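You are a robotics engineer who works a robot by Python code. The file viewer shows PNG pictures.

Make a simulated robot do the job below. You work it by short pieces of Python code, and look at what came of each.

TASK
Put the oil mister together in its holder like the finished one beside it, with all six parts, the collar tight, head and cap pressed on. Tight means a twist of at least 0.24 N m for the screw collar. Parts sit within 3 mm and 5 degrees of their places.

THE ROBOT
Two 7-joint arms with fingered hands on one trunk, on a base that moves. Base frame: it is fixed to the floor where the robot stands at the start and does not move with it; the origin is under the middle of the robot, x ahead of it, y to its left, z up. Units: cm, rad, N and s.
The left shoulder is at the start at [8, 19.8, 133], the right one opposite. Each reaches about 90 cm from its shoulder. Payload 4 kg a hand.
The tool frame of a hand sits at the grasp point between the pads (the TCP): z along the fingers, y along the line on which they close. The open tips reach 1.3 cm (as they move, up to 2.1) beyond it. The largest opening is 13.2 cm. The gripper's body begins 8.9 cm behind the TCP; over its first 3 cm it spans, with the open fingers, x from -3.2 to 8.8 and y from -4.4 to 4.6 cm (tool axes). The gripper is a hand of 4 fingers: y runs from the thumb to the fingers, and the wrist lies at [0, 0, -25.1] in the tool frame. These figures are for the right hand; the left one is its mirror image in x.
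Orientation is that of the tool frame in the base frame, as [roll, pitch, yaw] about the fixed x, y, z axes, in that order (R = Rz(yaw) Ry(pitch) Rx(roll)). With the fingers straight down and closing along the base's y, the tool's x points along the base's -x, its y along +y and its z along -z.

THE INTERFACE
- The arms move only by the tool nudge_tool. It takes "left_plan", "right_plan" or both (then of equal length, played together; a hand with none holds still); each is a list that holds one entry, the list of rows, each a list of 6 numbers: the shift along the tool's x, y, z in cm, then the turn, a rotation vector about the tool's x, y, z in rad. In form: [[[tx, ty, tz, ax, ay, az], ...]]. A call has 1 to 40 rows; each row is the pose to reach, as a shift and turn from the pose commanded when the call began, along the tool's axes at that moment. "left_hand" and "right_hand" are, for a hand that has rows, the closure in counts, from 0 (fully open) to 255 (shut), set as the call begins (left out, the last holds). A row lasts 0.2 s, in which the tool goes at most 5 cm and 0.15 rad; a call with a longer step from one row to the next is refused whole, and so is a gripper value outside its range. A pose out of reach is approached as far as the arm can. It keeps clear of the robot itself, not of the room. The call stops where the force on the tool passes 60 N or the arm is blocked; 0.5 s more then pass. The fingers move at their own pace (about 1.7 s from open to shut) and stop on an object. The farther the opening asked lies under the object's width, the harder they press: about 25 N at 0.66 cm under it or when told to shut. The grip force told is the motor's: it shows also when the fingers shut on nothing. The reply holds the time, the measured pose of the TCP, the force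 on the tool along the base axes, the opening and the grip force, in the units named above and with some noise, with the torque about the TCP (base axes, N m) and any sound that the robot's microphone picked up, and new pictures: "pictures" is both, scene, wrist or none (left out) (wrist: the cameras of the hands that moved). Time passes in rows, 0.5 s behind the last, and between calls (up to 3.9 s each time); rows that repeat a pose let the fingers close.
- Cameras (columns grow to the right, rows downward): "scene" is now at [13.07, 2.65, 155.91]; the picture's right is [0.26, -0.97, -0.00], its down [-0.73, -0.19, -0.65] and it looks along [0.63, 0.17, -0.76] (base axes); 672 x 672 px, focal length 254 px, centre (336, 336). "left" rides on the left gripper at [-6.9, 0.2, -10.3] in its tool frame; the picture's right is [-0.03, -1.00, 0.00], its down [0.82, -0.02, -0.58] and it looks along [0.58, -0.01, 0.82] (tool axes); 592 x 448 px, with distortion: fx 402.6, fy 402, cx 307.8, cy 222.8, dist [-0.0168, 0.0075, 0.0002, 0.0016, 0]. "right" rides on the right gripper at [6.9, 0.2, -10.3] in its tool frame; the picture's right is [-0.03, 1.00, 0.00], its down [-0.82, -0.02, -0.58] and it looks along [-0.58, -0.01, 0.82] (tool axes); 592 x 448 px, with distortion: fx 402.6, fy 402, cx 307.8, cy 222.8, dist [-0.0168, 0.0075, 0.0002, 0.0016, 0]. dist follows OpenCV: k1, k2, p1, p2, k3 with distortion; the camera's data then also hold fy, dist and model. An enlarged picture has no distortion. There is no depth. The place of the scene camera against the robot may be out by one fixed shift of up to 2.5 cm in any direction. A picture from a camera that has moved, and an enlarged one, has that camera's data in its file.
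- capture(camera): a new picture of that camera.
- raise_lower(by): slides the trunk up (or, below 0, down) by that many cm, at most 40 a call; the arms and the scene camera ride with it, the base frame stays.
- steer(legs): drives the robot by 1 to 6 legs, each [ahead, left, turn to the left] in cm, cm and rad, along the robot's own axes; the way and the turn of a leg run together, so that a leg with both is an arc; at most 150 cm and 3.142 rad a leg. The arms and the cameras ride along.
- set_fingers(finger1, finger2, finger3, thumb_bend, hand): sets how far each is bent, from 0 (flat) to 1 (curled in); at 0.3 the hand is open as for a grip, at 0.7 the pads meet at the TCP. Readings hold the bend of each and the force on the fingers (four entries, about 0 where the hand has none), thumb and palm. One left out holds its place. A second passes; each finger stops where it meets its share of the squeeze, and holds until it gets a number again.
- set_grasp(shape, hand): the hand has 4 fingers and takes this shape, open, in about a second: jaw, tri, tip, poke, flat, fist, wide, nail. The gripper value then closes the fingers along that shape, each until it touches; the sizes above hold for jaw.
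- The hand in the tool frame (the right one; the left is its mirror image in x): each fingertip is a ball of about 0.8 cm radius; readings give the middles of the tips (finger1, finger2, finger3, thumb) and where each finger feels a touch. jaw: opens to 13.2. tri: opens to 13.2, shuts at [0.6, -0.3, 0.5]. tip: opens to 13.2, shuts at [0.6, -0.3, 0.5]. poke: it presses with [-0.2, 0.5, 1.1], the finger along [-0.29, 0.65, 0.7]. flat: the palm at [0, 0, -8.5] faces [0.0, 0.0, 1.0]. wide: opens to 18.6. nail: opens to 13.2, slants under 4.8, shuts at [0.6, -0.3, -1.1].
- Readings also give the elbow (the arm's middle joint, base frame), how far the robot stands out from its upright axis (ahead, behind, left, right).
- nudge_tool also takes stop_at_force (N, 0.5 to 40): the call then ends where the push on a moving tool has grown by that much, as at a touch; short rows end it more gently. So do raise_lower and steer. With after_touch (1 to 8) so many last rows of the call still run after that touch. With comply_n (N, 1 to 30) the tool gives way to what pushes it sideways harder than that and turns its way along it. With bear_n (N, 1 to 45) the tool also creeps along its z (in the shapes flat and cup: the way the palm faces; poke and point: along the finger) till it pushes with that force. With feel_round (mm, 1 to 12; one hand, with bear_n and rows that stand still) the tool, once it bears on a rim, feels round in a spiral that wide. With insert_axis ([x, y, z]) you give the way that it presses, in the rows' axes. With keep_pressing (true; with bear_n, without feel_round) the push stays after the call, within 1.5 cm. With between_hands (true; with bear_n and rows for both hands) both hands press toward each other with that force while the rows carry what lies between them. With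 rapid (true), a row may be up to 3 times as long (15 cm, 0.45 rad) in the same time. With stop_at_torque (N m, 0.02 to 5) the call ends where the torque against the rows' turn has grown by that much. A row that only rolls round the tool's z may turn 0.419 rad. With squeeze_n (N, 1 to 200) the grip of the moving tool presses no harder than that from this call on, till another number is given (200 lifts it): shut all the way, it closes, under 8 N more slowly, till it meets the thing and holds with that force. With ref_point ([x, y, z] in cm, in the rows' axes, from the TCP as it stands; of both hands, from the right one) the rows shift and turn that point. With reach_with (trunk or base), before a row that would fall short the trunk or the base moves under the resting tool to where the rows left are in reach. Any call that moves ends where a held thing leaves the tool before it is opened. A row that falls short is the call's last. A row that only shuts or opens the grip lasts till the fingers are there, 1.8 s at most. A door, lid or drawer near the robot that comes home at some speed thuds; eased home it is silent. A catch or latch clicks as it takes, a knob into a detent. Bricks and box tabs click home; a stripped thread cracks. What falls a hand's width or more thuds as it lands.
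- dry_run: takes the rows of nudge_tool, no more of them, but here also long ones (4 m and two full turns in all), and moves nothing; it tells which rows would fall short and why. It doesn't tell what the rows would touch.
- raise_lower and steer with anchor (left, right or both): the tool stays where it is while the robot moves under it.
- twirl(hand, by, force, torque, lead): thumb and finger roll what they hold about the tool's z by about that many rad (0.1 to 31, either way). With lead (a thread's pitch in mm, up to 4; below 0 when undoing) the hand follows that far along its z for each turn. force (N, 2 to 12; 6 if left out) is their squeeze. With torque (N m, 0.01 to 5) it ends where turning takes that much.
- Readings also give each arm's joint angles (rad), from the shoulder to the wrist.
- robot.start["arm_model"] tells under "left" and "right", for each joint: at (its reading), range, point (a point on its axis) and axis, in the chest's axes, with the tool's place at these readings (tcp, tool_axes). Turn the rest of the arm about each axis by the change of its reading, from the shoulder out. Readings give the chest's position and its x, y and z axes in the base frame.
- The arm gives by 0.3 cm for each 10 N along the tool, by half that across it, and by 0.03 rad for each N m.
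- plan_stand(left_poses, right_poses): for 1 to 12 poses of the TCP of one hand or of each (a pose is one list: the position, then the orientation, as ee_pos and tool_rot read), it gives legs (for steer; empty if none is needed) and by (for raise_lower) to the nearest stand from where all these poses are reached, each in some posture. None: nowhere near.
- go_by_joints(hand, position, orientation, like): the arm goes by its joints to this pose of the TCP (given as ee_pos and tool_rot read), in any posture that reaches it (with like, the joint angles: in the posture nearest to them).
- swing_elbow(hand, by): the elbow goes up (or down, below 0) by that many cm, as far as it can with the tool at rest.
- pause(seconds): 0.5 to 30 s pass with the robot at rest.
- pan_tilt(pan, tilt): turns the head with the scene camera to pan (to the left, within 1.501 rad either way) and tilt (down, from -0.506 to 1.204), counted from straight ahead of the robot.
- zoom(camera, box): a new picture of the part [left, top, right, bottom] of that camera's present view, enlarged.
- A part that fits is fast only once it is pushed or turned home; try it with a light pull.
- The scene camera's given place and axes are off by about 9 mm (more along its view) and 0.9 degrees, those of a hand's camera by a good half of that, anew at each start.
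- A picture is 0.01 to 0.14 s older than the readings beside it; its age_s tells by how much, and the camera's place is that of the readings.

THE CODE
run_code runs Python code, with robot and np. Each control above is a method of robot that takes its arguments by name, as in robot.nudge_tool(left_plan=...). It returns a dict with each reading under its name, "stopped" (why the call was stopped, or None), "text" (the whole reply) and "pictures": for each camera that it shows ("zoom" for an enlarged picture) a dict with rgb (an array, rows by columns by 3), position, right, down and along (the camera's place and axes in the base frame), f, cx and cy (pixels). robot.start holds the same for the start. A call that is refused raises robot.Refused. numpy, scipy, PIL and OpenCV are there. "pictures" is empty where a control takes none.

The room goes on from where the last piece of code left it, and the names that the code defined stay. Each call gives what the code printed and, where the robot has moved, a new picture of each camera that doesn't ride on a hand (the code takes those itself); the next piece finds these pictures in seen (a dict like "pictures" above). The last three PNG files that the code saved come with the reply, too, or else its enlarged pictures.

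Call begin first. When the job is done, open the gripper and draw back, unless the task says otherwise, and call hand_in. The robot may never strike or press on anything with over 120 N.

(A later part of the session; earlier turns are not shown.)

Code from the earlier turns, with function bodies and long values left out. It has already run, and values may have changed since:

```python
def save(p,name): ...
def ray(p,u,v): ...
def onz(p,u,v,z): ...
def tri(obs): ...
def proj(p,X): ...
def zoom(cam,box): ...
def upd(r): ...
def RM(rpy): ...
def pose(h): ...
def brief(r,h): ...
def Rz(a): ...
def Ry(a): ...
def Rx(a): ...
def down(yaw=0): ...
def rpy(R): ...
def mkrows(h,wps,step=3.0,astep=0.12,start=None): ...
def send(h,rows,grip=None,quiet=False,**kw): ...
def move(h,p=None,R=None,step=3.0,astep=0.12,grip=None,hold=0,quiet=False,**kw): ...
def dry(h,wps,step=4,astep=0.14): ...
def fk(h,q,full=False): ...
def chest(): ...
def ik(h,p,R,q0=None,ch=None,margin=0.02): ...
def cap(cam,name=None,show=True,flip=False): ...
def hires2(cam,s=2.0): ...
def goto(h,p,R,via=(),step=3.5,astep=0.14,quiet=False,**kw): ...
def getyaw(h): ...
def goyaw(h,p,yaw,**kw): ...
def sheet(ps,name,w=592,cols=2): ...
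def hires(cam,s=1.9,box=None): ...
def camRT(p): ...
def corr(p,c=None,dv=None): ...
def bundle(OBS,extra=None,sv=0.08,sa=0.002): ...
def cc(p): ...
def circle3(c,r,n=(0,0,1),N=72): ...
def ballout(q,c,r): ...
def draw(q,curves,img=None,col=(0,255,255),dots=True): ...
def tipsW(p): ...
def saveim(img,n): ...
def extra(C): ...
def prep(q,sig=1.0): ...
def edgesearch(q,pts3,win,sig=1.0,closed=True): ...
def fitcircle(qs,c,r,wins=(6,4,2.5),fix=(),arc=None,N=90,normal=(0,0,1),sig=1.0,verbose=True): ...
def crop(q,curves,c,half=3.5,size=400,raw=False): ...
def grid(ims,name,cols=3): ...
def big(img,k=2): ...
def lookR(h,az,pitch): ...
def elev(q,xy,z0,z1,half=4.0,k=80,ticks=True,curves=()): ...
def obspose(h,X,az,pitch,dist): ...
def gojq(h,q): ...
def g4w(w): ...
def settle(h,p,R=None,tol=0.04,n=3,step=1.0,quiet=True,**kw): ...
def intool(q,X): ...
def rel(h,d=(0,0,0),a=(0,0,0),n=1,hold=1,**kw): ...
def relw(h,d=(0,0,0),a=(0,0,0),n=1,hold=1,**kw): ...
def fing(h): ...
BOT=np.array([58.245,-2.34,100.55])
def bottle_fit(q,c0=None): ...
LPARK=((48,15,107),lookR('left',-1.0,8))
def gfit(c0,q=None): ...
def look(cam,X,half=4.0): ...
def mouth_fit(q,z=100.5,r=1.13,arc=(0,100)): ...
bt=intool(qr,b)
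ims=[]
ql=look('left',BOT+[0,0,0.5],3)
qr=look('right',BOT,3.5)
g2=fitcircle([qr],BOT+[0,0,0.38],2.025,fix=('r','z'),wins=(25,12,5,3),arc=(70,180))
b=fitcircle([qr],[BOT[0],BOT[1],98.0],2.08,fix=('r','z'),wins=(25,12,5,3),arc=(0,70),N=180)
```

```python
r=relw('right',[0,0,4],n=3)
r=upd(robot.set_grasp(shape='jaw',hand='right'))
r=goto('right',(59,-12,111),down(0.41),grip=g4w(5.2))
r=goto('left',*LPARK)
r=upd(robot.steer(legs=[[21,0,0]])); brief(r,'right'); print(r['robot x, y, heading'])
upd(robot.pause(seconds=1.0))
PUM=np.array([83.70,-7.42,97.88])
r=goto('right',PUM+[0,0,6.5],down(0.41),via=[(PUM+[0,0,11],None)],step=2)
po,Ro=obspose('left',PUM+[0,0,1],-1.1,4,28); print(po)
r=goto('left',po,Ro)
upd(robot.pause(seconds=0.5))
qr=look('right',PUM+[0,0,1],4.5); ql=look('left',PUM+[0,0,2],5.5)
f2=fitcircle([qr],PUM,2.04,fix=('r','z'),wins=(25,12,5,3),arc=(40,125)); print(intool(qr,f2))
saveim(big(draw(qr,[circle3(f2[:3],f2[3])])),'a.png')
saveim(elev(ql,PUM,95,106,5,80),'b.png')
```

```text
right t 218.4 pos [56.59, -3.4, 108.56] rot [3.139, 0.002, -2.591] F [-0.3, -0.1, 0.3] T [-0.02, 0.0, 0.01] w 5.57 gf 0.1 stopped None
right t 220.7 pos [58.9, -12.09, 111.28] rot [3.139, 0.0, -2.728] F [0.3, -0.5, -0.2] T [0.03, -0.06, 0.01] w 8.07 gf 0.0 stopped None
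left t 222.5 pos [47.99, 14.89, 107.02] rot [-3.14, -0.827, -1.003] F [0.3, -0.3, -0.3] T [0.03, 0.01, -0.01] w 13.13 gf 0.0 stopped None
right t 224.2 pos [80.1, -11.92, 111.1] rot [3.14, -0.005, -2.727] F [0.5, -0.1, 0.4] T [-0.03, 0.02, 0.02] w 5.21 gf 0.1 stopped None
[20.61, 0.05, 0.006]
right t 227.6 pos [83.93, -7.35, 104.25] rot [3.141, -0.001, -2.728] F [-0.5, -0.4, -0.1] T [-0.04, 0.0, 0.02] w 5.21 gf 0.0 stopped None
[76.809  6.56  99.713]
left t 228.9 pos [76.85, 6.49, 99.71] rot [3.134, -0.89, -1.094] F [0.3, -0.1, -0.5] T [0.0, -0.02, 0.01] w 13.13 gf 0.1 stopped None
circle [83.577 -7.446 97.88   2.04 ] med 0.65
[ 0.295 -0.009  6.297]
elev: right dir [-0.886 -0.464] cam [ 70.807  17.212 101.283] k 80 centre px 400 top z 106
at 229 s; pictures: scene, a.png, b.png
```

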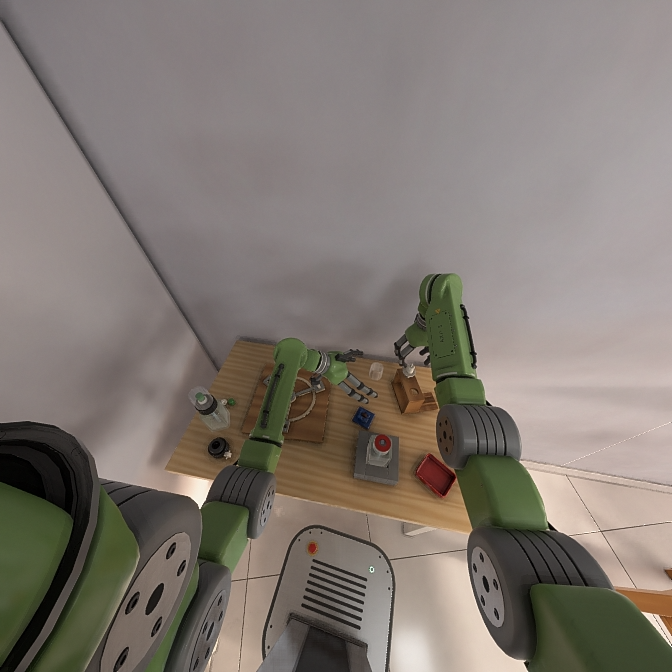

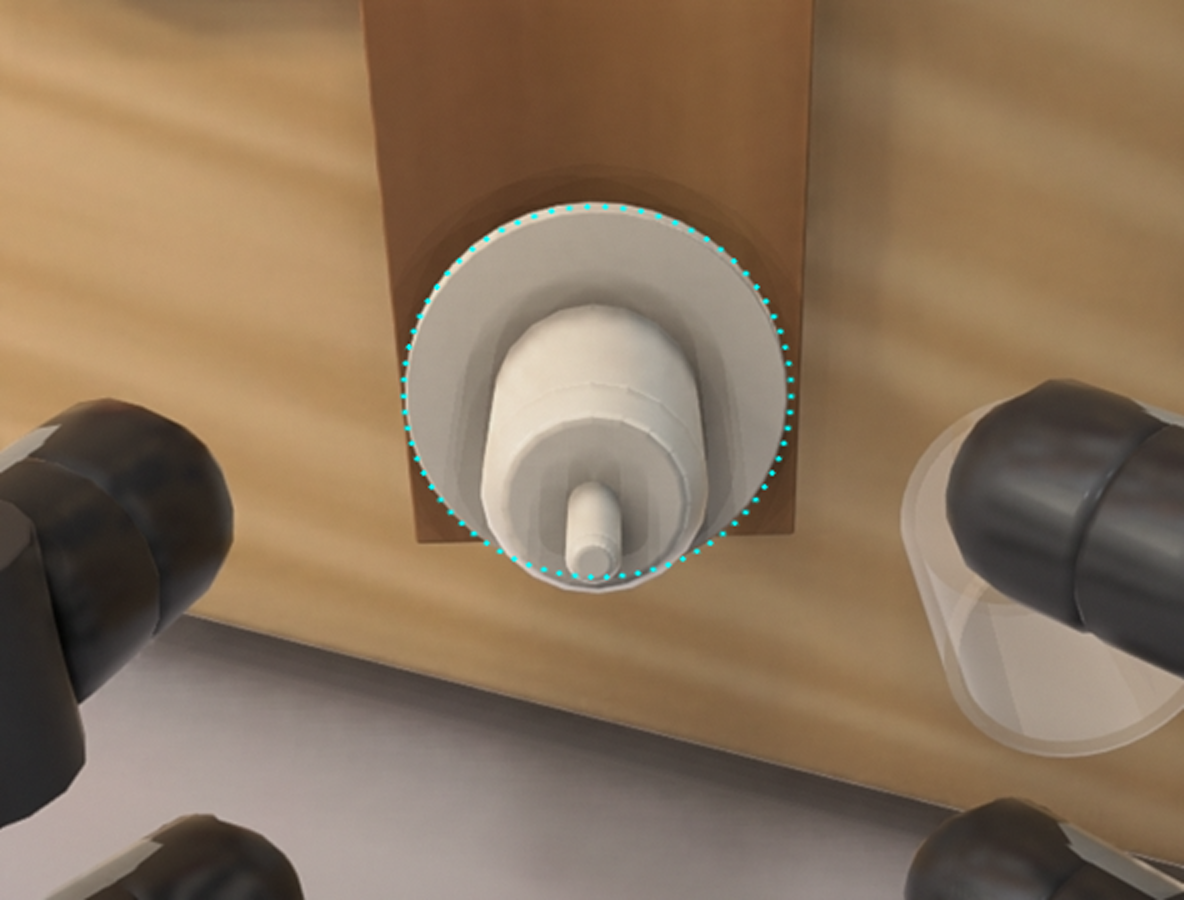

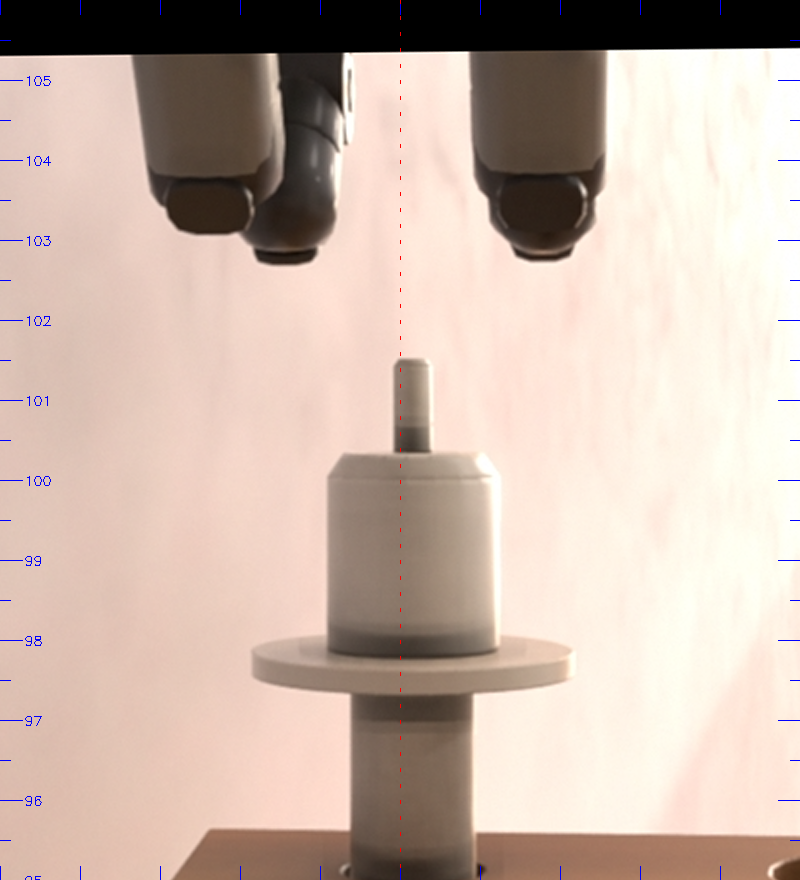

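```python
r=rel('right',(0.25,-0.03,2),n=3,stop_at_force=3)
r=rel('right',(0,0,3.9),n=8,hold=2,stop_at_force=3)
def pfit(c0):
    q=look('right',np.array(c0)+[0,0,0.5],4)
    g=fitcircle([q],c0,2.025,fix=('r',),wins=(25,12,5,3),arc=(65,125)); print('in tool',intool(q,g)); return g,q
f2,qr=pfit(PUM)
saveim(big(draw(qr,[circle3(f2[:3],f2[3])])),'a.png')
ql=look('left',PUM+[0,0,1],4); saveim(elev(ql,PUM,95,102,5,100),'b.png')
```

```text
right t 230.6 pos [83.68, -7.44, 102.41] rot [3.141, -0.003, -2.728] F [0.3, 0.5, 0.3] T [0.01, -0.02, 0.03] w 5.21 gf 0.0 stopped None
right t 232.8 pos [83.59, -7.37, 98.42] rot [3.141, -0.003, -2.728] F [0.2, 0.3, -0.6] T [-0.01, -0.03, -0.01] w 5.21 gf 0.0 stopped None
circle [83.619 -7.406 97.742  2.025] med 0.21
in tool [-0.052 -0.027  0.619]
elev: right dir [-0.886 -0.464] cam [ 70.807  17.222 101.293] k 100 centre px 500 top z 102
at 233 s; pictures: scene, a.png, b.png
```

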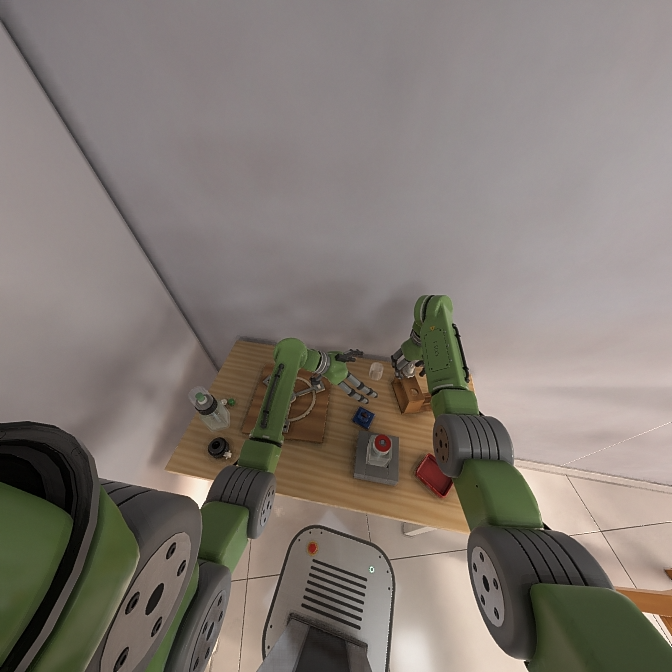

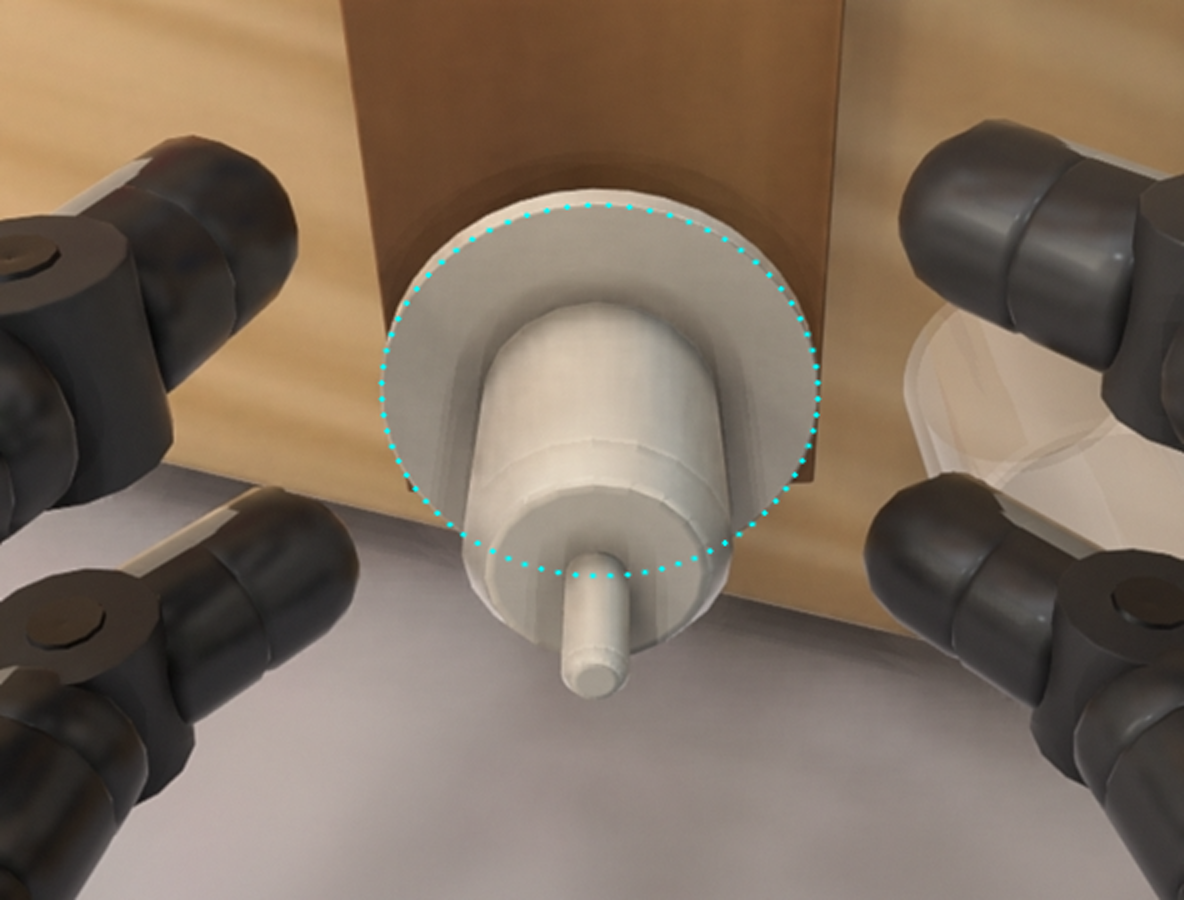

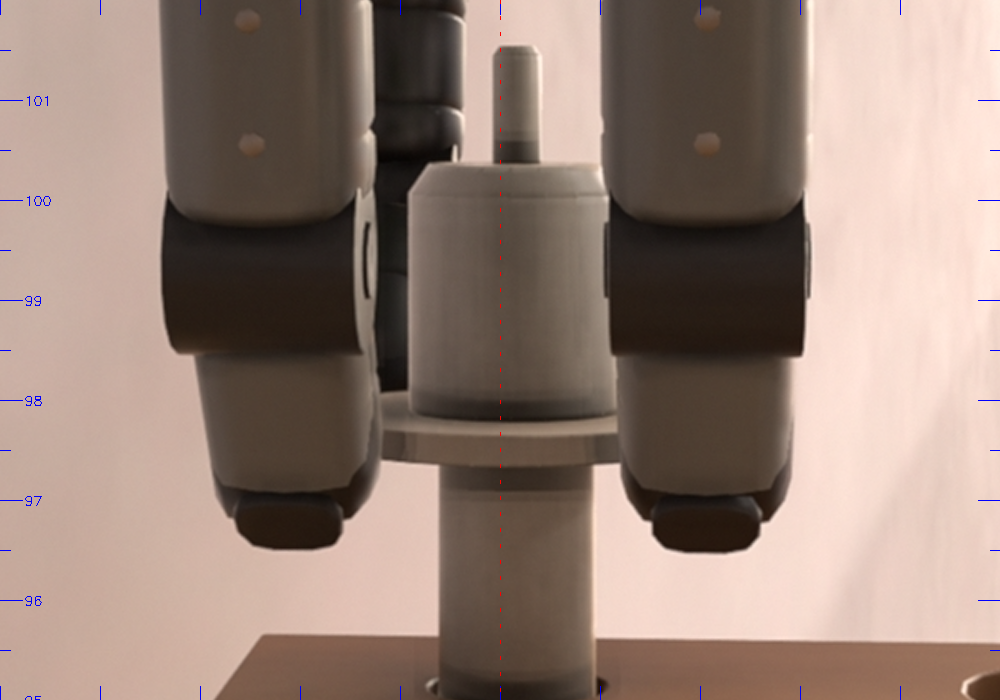

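```python
r=rel('right',(0,-0.05,0.3),n=1,hold=3,stop_at_force=3)
f2,qr=pfit(PUM)
t=intool(qr,f2)
if abs(t[2]-0.33)<0.13 and np.abs(t[:2]).max()<0.15:
    r=send('right',[[0]*6]*10,grip=255,squeeze_n=5); fing('right')
    r=upd(robot.pause(seconds=1.0)); brief(r,'right'); fing('right')
qr=look('right',PUM+[0,0,0.5],4); saveim(big(qr['rgb']),'a.png')
ql=look('left',PUM+[0,0,-3],8); saveim(elev(ql,PUM,86,102,5,60),'b.png')
```

```text
right t 233.8 pos [83.68, -7.47, 98.06] rot [3.141, -0.003, -2.728] F [0.1, 0.3, -0.1] T [-0.01, 0.03, 0.03] w 5.21 gf 0.1 stopped None
circle [83.673 -7.458 97.805  2.025] med 0.21
in tool [-0.089  0.05   0.316]
right t 237.0 pos [83.69, -7.47, 98.06] rot [3.141, -0.001, -2.728] F [-0.6, 0.1, -0.7] T [0.02, -0.02, 0.01] w 2.1 gf 5.0 stopped None
   tips [[1.83, 1.91, 0.43], [-1.8, 1.92, 0.44], [-1.81, -1.88, 0.48], [1.87, -1.67, 0.47]] ff [3.7, 4.9, 3.5, 0.0, 4.7, 0.1]
right t 238.0 pos [83.69, -7.47, 98.06] rot [3.141, -0.001, -2.728] F [-0.8, -0.8, 0.1] T [-0.04, 0.02, 0.01] w 2.1 gf 4.9 stopped None
   tips [[1.83, 1.91, 0.43], [-1.8, 1.92, 0.44], [-1.81, -1.88, 0.48], [1.87, -1.67, 0.47]] ff [3.7, 4.9, 3.4, 0.1, 4.8, 0.0]
elev: right dir [-0.886 -0.464] cam [ 70.807  17.222 101.293] k 60 centre px 300 top z 102
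at 238 s; pictures: scene, a.png, b.png
```

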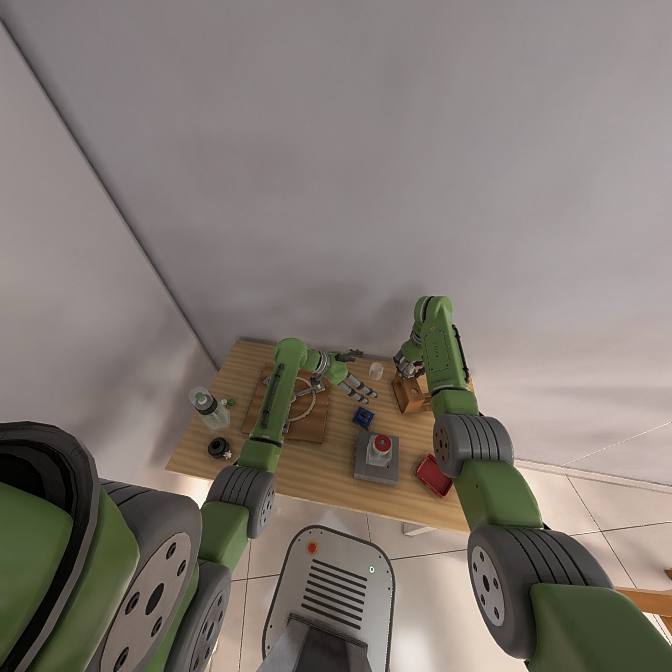

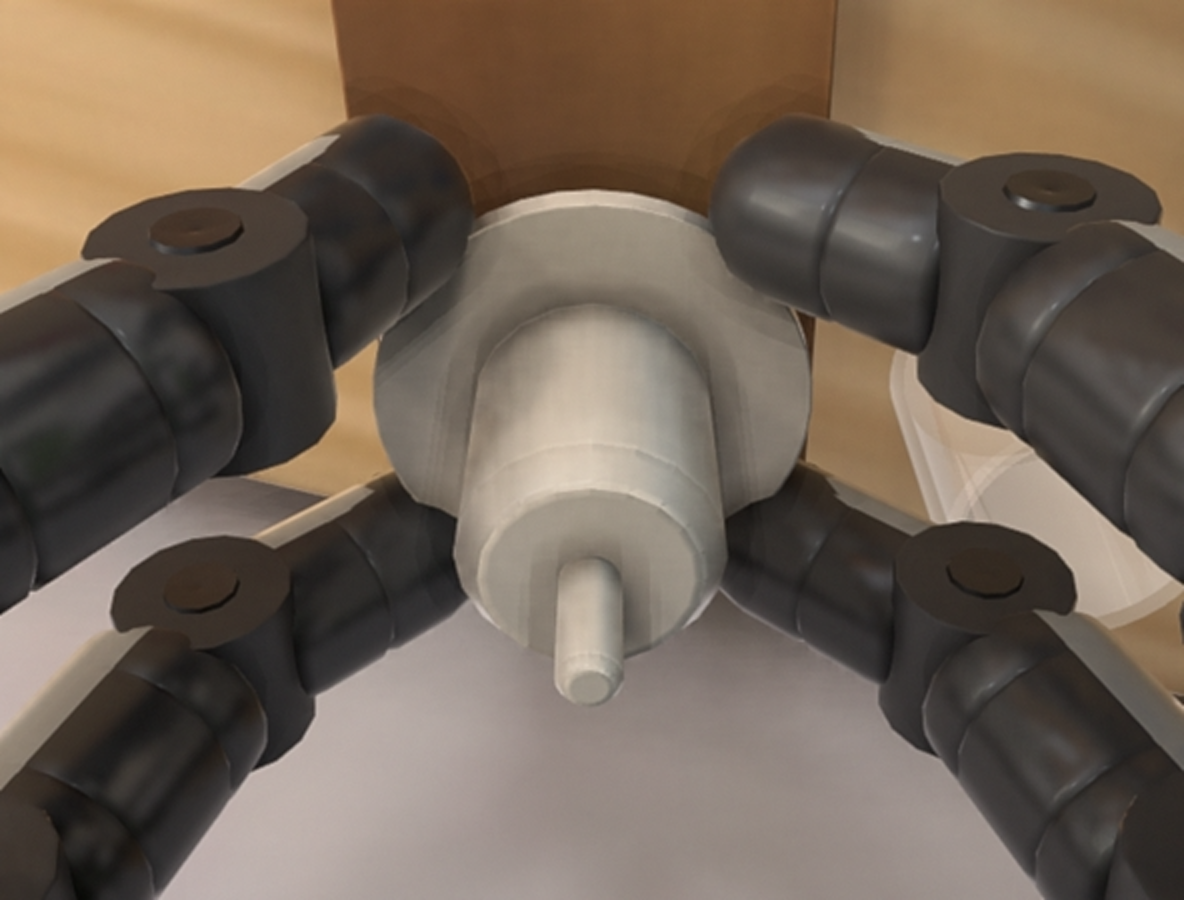

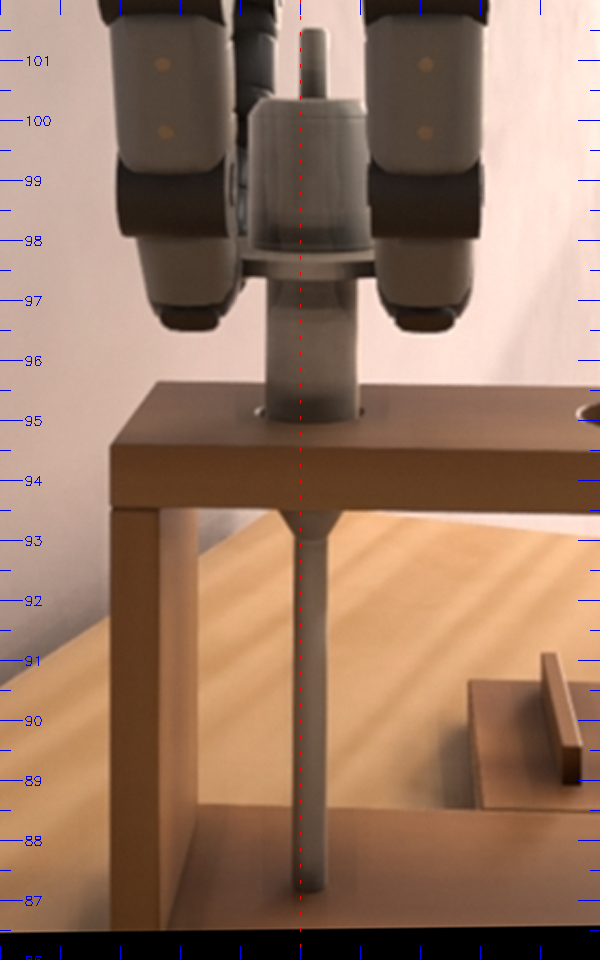

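```python
r=relw('right',(0,0,4),n=8,stop_at_force=4); fing('right')
assert not r['stopped']
r=relw('right',(0,0,6.5),n=10,stop_at_force=4); fing('right')
assert not r['stopped']
r=relw('right',(-2,-1,6),n=6); fing('right')
r=goto('left',(71,14,105),lookR('left',-1.0,6))
r=upd(robot.steer(legs=[[-21,0,0]])); brief(r,'right'); fing('right'); print(r['robot x, y, heading'])
r=upd(robot.pause(seconds=1.0))
r=goto('right',BOT+[0,0,13.8],down(0.55),step=1.5)
po,Ro=obspose('left',BOT+[0,0,4.5],-1.02,3,26)
r=goto('left',po,Ro)
upd(robot.pause(seconds=0.5))
ql=look('left',BOT+[0,0,6.5],8.5)
saveim(elev(ql,BOT,99,116,4,58),'b.png')
qr=look('right',BOT+[0,0,3],4); saveim(big(qr['rgb']),'a.png')
```

```text
right t 240.0 pos [83.6, -7.52, 102.12] rot [3.141, -0.001, -2.728] F [-0.9, -0.3, -0.5] T [-0.02, 0.04, 0.0] w 2.1 gf 5.0 stopped None
   tips [[1.83, 1.91, 0.43], [-1.8, 1.92, 0.44], [-1.81, -1.88, 0.48], [1.87, -1.67, 0.47]] ff [3.7, 5.0, 3.5, 0.1, 4.7, 0.0]
right t 243.3 pos [83.68, -7.38, 108.61] rot [3.141, -0.001, -2.728] F [-0.7, 0.0, -0.1] T [0.02, 0.01, -0.01] w 2.14 gf 4.8 stopped None
   tips [[1.83, 1.91, 0.43], [-1.8, 1.92, 0.44], [-1.81, -1.88, 0.48], [1.87, -1.67, 0.47]] ff [4.1, 6.2, 4.0, 0.0, 6.1, 0.0]
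right t 245.2 pos [81.71, -8.48, 114.62] rot [3.141, -0.001, -2.728] F [0.3, -0.1, 0.3] T [-0.03, -0.02, 0.0] w 2.14 gf 5.3 stopped None
   tips [[1.83, 1.91, 0.43], [-1.8, 1.92, 0.44], [-1.81, -1.88, 0.48], [1.87, -1.67, 0.47]] ff [4.2, 6.2, 4.2, 0.0, 6.2, 0.0]
left t 246.5 pos [70.85, 14.1, 104.99] rot [-3.136, -0.849, -1.004] F [-0.1, 0.2, 0.3] T [0.01, -0.01, -0.01] w 13.13 gf 0.0 stopped None
right t 248.8 pos [60.49, -8.48, 114.83] rot [-3.139, 0.002, -2.726] F [-0.4, 0.1, -0.3] T [0.02, 0.03, -0.02] w 2.07 gf 5.0 stopped None
   tips [[1.74, 1.83, 0.5], [-1.8, 1.92, 0.44], [-1.81, -1.88, 0.48], [1.87, -1.67, 0.47]] ff [4.0, 6.5, 4.1, 0.0, 6.6, 0.1]
[-0.47, 0.04, 0.007]
right t 251.5 pos [58.27, -2.27, 114.42] rot [3.139, 0.0, -2.592] F [-0.1, 0.1, 0.8] T [-0.02, 0.01, 0.01] w 2.04 gf 5.4 stopped None
left t 252.4 pos [51.16, 9.24, 105.36] rot [-3.139, -0.902, -1.023] F [-1.2, -0.1, -0.1] T [-0.02, -0.04, 0.02] w 13.13 gf 0.1 stopped None
elev: right dir [-0.846 -0.533] cam [ 44.385  19.665 106.813] k 58 centre px 232 top z 116
at 253 s; pictures: scene, b.png, a.png
```

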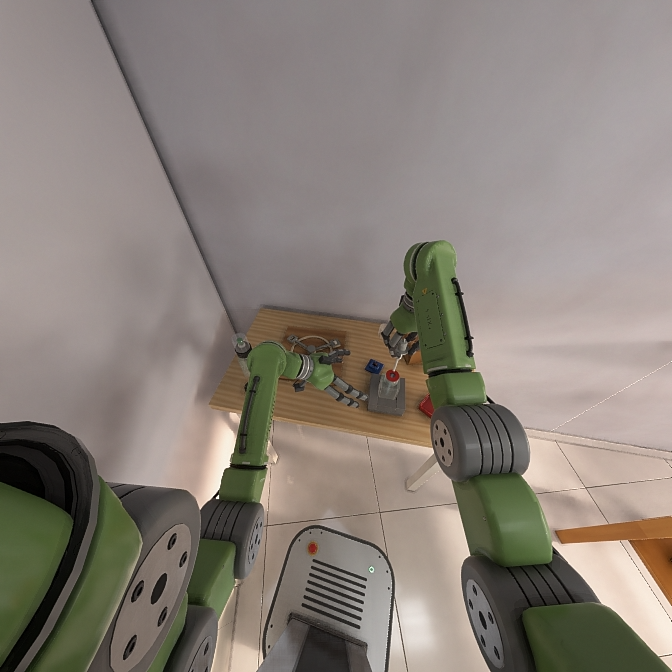

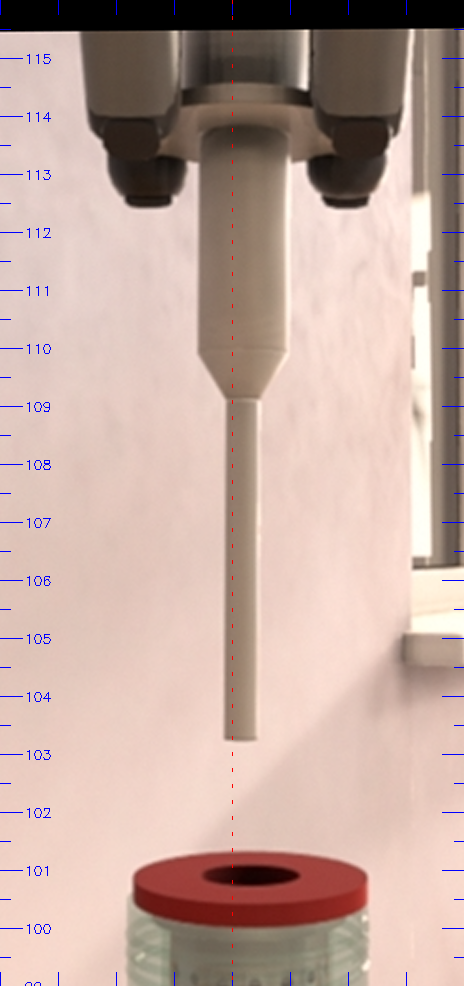

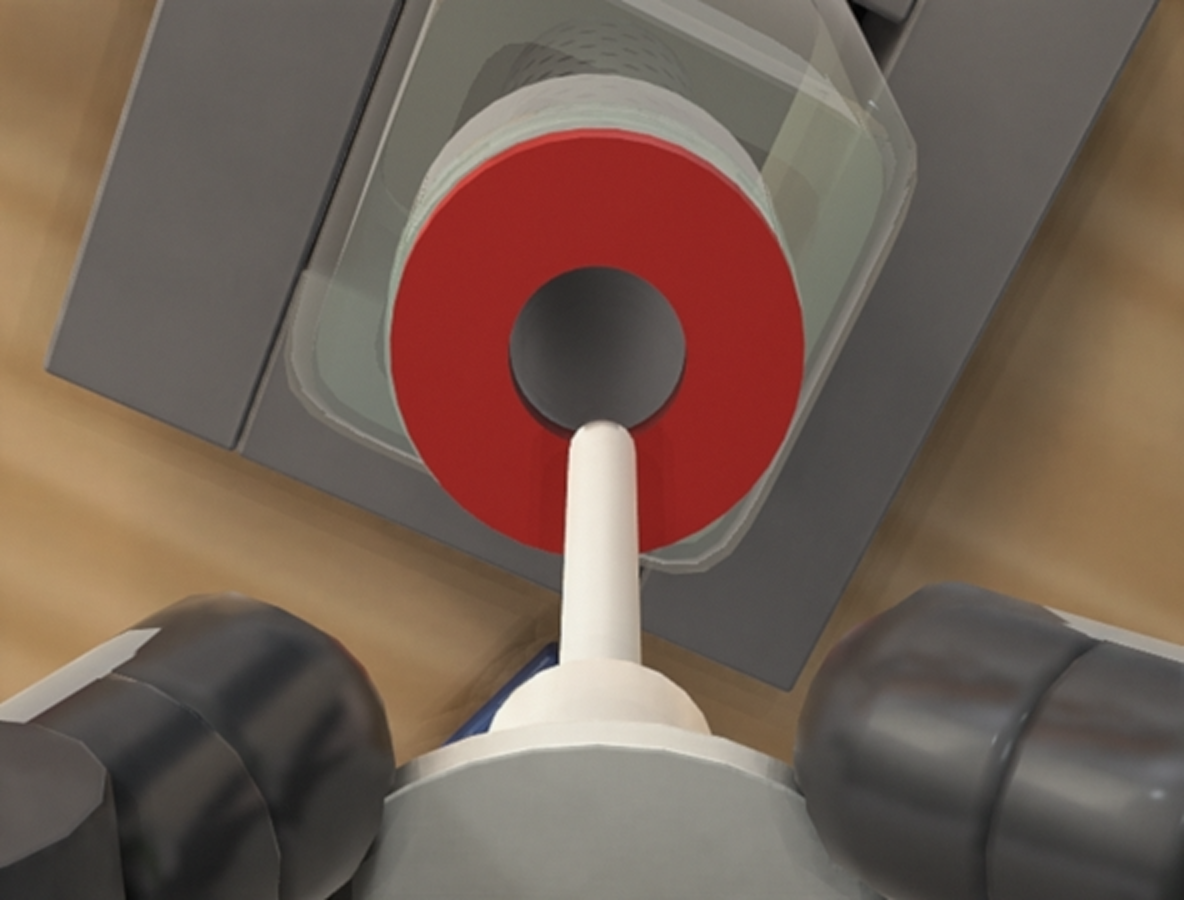

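```python
def at_toolz(q,u,v,zt,k=2):
    o,d=ray(q,u/k,v/k); ot=q['R'].T@(o-q['tcp']); dt=q['R'].T@d; return ot+dt*(zt-ot[2])/dt[2]
print('tube end',at_toolz(qr,602,450,11.05),'body low',at_toolz(qr,601,745,4.4))
gh=fitcircle([qr],BOT+[0,0,0.38],0.858,fix=('r','z'),wins=(25,12,5,3),arc=(0,100)); ght=intool(qr,gh); print('hole',ght)
te=at_toolz(qr,602,450,11.05)
r=rel('right',(0.12,float(ght[1]-te[1]),0),(0,0.005,0),n=1,ref_point=[0,0,4.5])
r=relw('right',(0,0,-7.0),n=12,hold=2,stop_at_force=3)
ql=look('left',BOT+[0,0,3],4.5)
saveim(elev(ql,BOT,99,108,3.5,100),'b.png')
qr=look('right',BOT+[0,0,2],3); saveim(big(qr['rgb']),'a.png')
```

```text
tube end [-0.061  0.04  11.05 ] body low [0.115 0.06  4.4  ]
circle [ 58.144  -2.358 100.93    0.858] med 0.44
hole [ 0.065 -0.008 13.526]
right t 253.8 pos [58.25, -2.48, 114.5] rot [-3.136, 0.0, -2.594] F [0.0, -0.1, -0.7] T [-0.03, 0.03, -0.01] w 2.14 gf 5.4 stopped None
right t 257.5 pos [58.11, -2.46, 107.37] rot [-3.136, -0.002, -2.594] F [0.0, -0.7, -0.2] T [0.0, -0.01, 0.0] w 2.13 gf 4.7 stopped None
elev: right dir [-0.846 -0.534] cam [ 44.365  19.654 106.823] k 100 centre px 350.0 top z 108
at 257 s; pictures: scene, b.png, a.png
```

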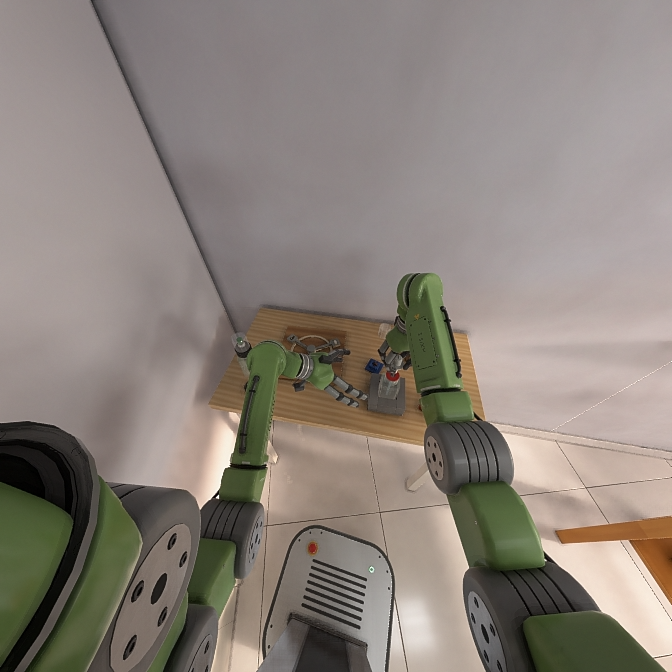

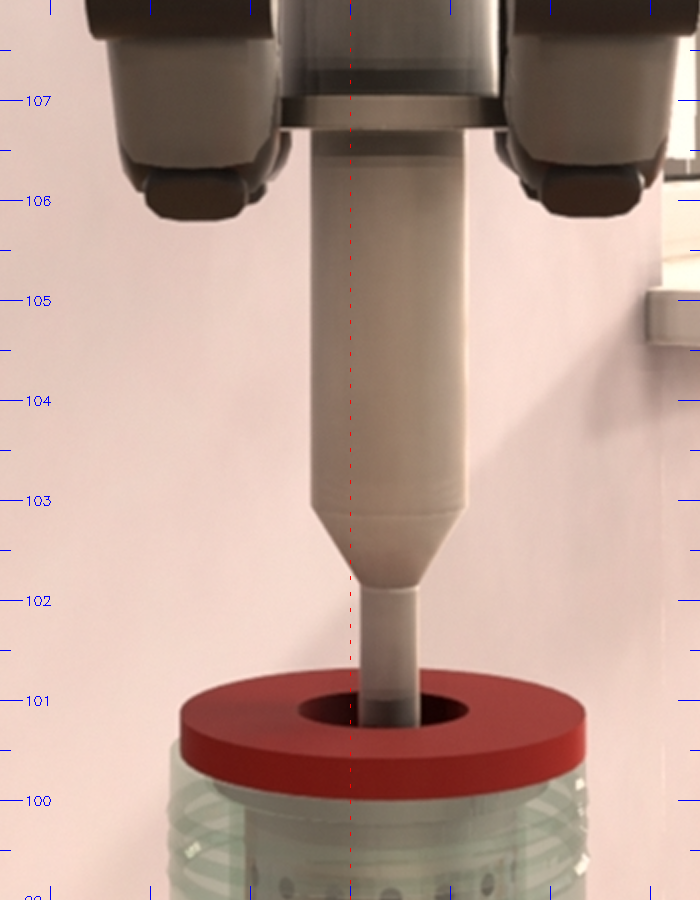

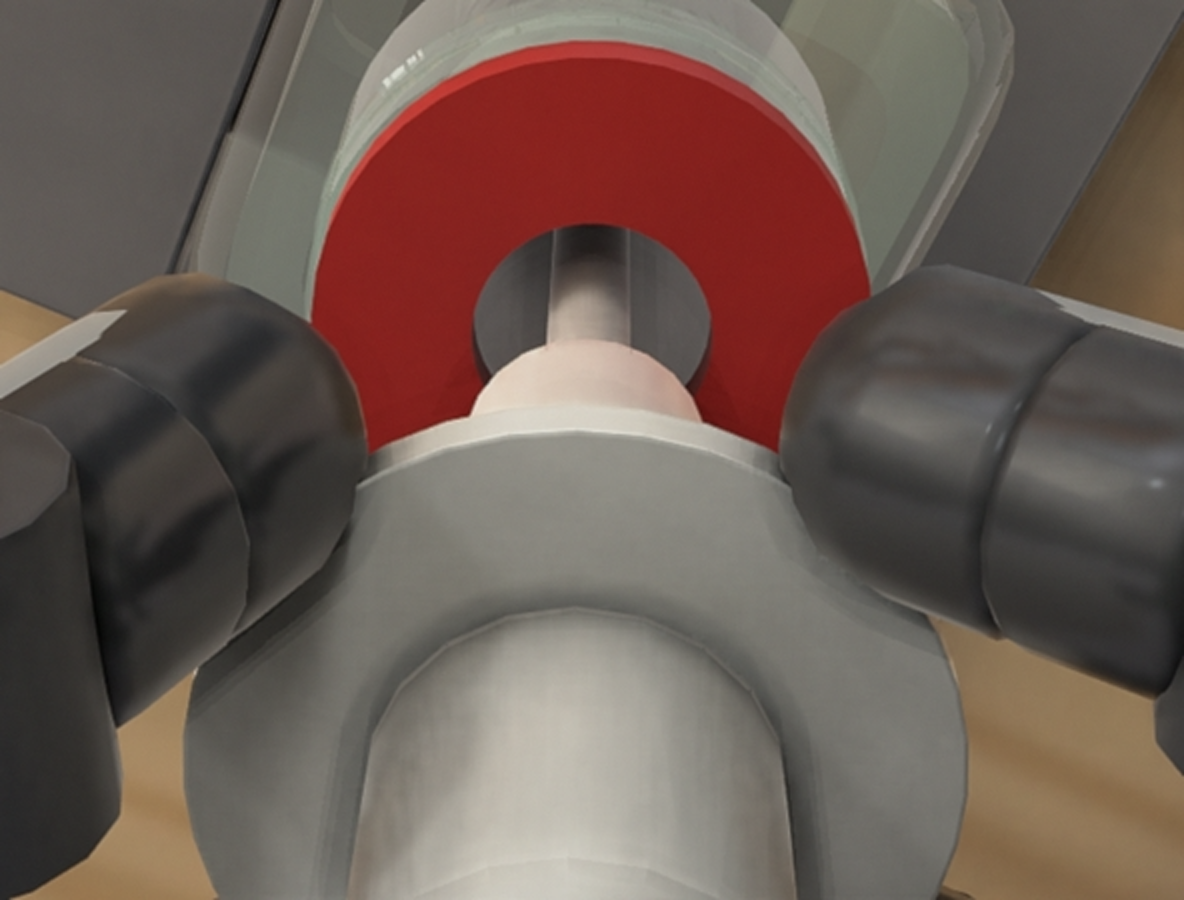

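```python
p_,R_=pose('right')
r=relw('right',R_[:,0]*-0.08+[0,0,-1.2],n=3,hold=1,stop_at_force=3)
ql=look('left',BOT+[0,0,2],3.5); i1=elev(ql,BOT,99,105,3.0,100)
r=relw('right',(0,0,-3.0),n=8,hold=2,stop_at_force=3)
ql=look('left',BOT+[0,0,2],3.5); i2=elev(ql,BOT,99,105,3.0,100)
grid([i1,i2],'b.png',2)
qr=look('right',BOT+[0,0,1],3.5); saveim(big(qr['rgb']),'a.png')
```

```text
right t 258.8 pos [58.25, -2.42, 106.1] rot [-3.136, 0.0, -2.594] F [0.8, 0.8, -0.7] T [0.01, 0.01, -0.03] w 2.17 gf 5.0 stopped None
elev: right dir [-0.846 -0.533] cam [ 44.375  19.654 106.813] k 100 centre px 300.0 top z 105
right t 261.3 pos [58.18, -2.28, 103.23] rot [-3.136, -0.002, -2.594] F [0.1, -0.3, -0.5] T [0.03, -0.05, -0.01] w 2.16 gf 4.9 stopped None
elev: right dir [-0.846 -0.533] cam [ 44.375  19.664 106.813] k 100 centre px 300.0 top z 105
at 261 s; pictures: scene, b.png, a.png
```

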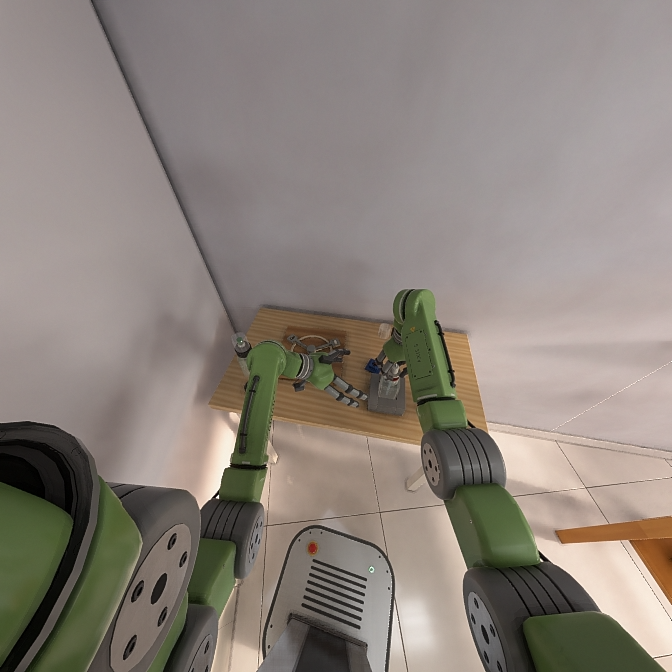

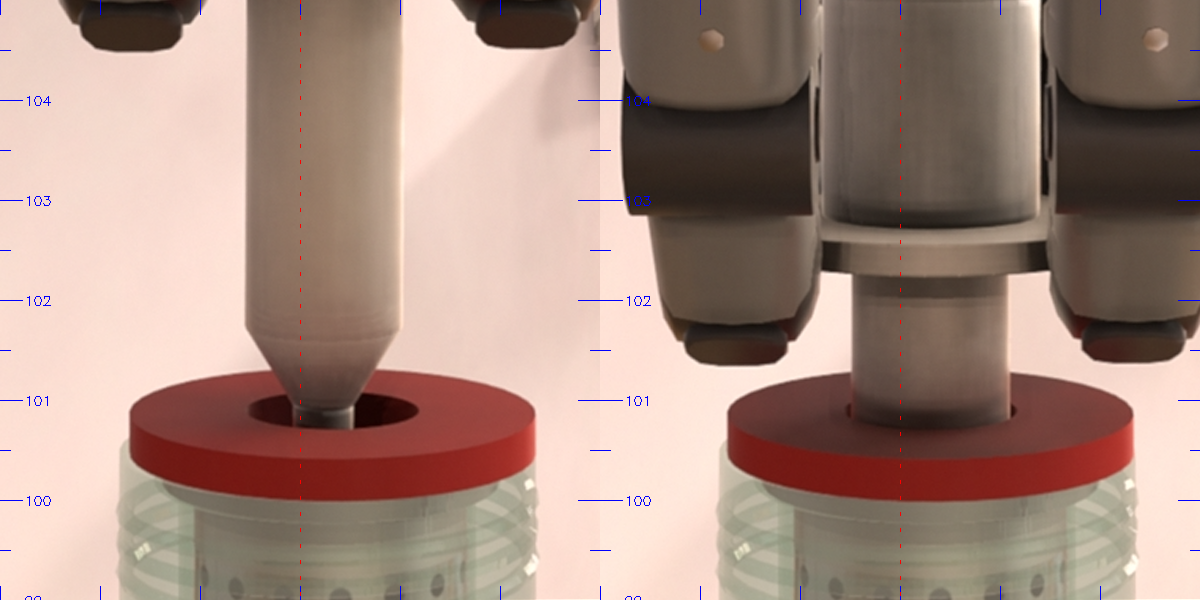

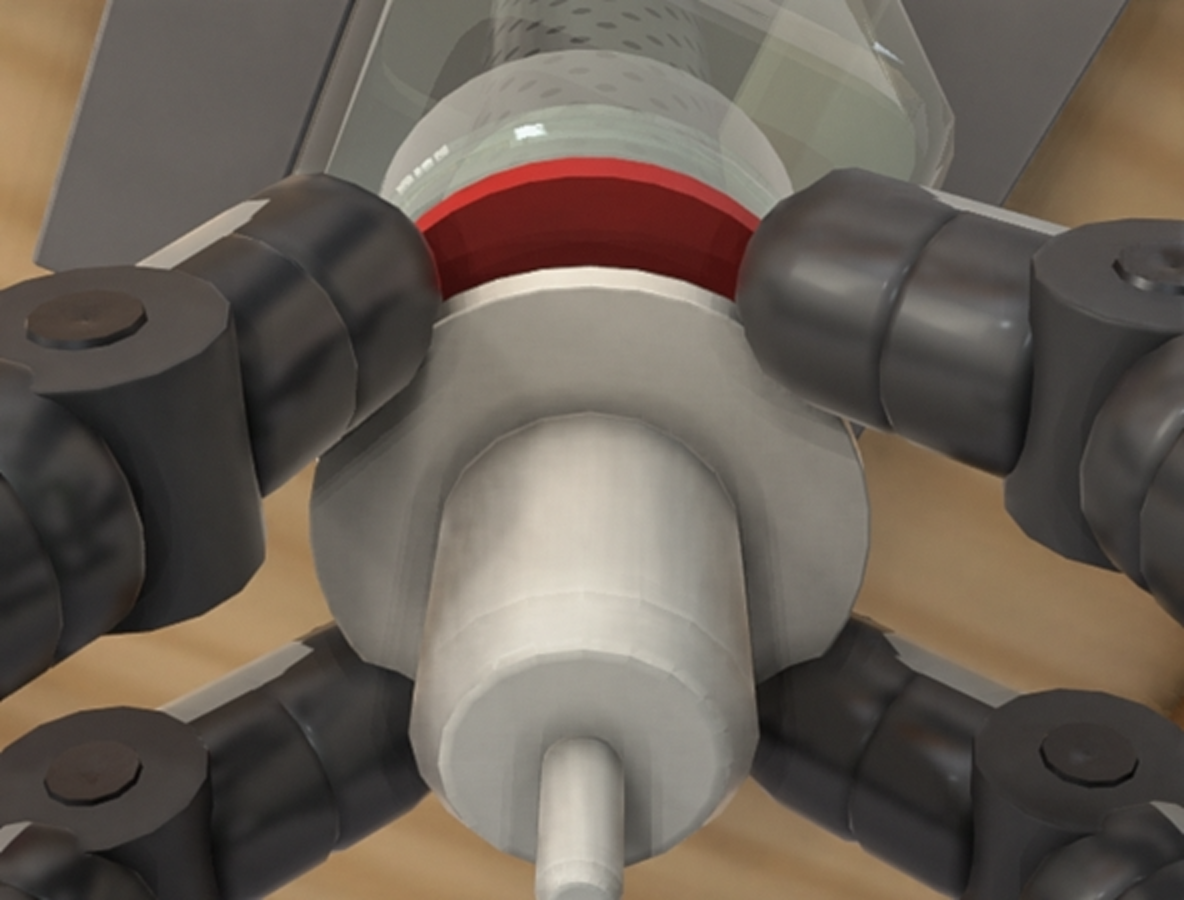

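```python
r=relw('right',(0,0,-1.38),n=6,hold=2,stop_at_force=3); fing('right')
ql=look('left',BOT+[0,0,2],3.5); i1=elev(ql,BOT,99,105.5,3.0,100)
r=send('right',[[0]*6]*5,grip=g4w(5.5))
r=relw('right',(0,0,7),n=7)
ql=look('left',BOT+[0,0,2],3.5); i2=elev(ql,BOT,99,105.5,3.0,100)
grid([i1,i2],'b.png',2)
qr=look('right',BOT+[0,0,1],3.5)
f2=fitcircle([qr],BOT+[0,0,0.66],2.025,fix=('r','z'),wins=(25,12,5,3),arc=(75,125))
b=fitcircle([qr],[BOT[0],BOT[1],98.0],2.08,fix=('r','z'),wins=(25,12,5,3),arc=(0,70),N=180)
saveim(big(draw(qr,[circle3(f2[:3],f2[3]),circle3(b[:3],b[3])])),'a.png')
```

```text
right t 263.4 pos [58.09, -2.42, 101.76] rot [-3.136, -0.002, -2.594] F [0.4, 0.0, -0.8] T [0.04, 0.01, -0.01] w 2.13 gf 4.8 stopped None
   tips [[1.83, 1.84, 0.54], [-1.8, 1.92, 0.44], [-1.81, -1.88, 0.48], [1.87, -1.67, 0.47]] ff [4.2, 6.9, 4.2, 0.0, 6.9, 0.0]
elev: right dir [-0.846 -0.533] cam [ 44.375  19.664 106.813] k 100 centre px 300.0 top z 105.5
right t 265.5 pos [58.09, -2.42, 101.77] rot [-3.136, -0.002, -2.594] F [-0.7, 1.6, 0.1] T [-0.01, 0.01, 0.02] w 5.51 gf 0.1 stopped None
right t 268.0 pos [58.27, -2.42, 108.85] rot [-3.136, 0.0, -2.594] F [1.0, 0.7, 0.4] T [-0.01, -0.02, 0.01] w 5.51 gf 0.3 stopped None
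elev: right dir [-0.846 -0.533] cam [ 44.375  19.664 106.813] k 100 centre px 300.0 top z 105.5
circle [ 58.286  -2.365 101.21    2.025] med 0.74
circle [58.229 -2.383 98.     2.08 ] med 0.07
at 268 s; pictures: scene, b.png, a.png
```

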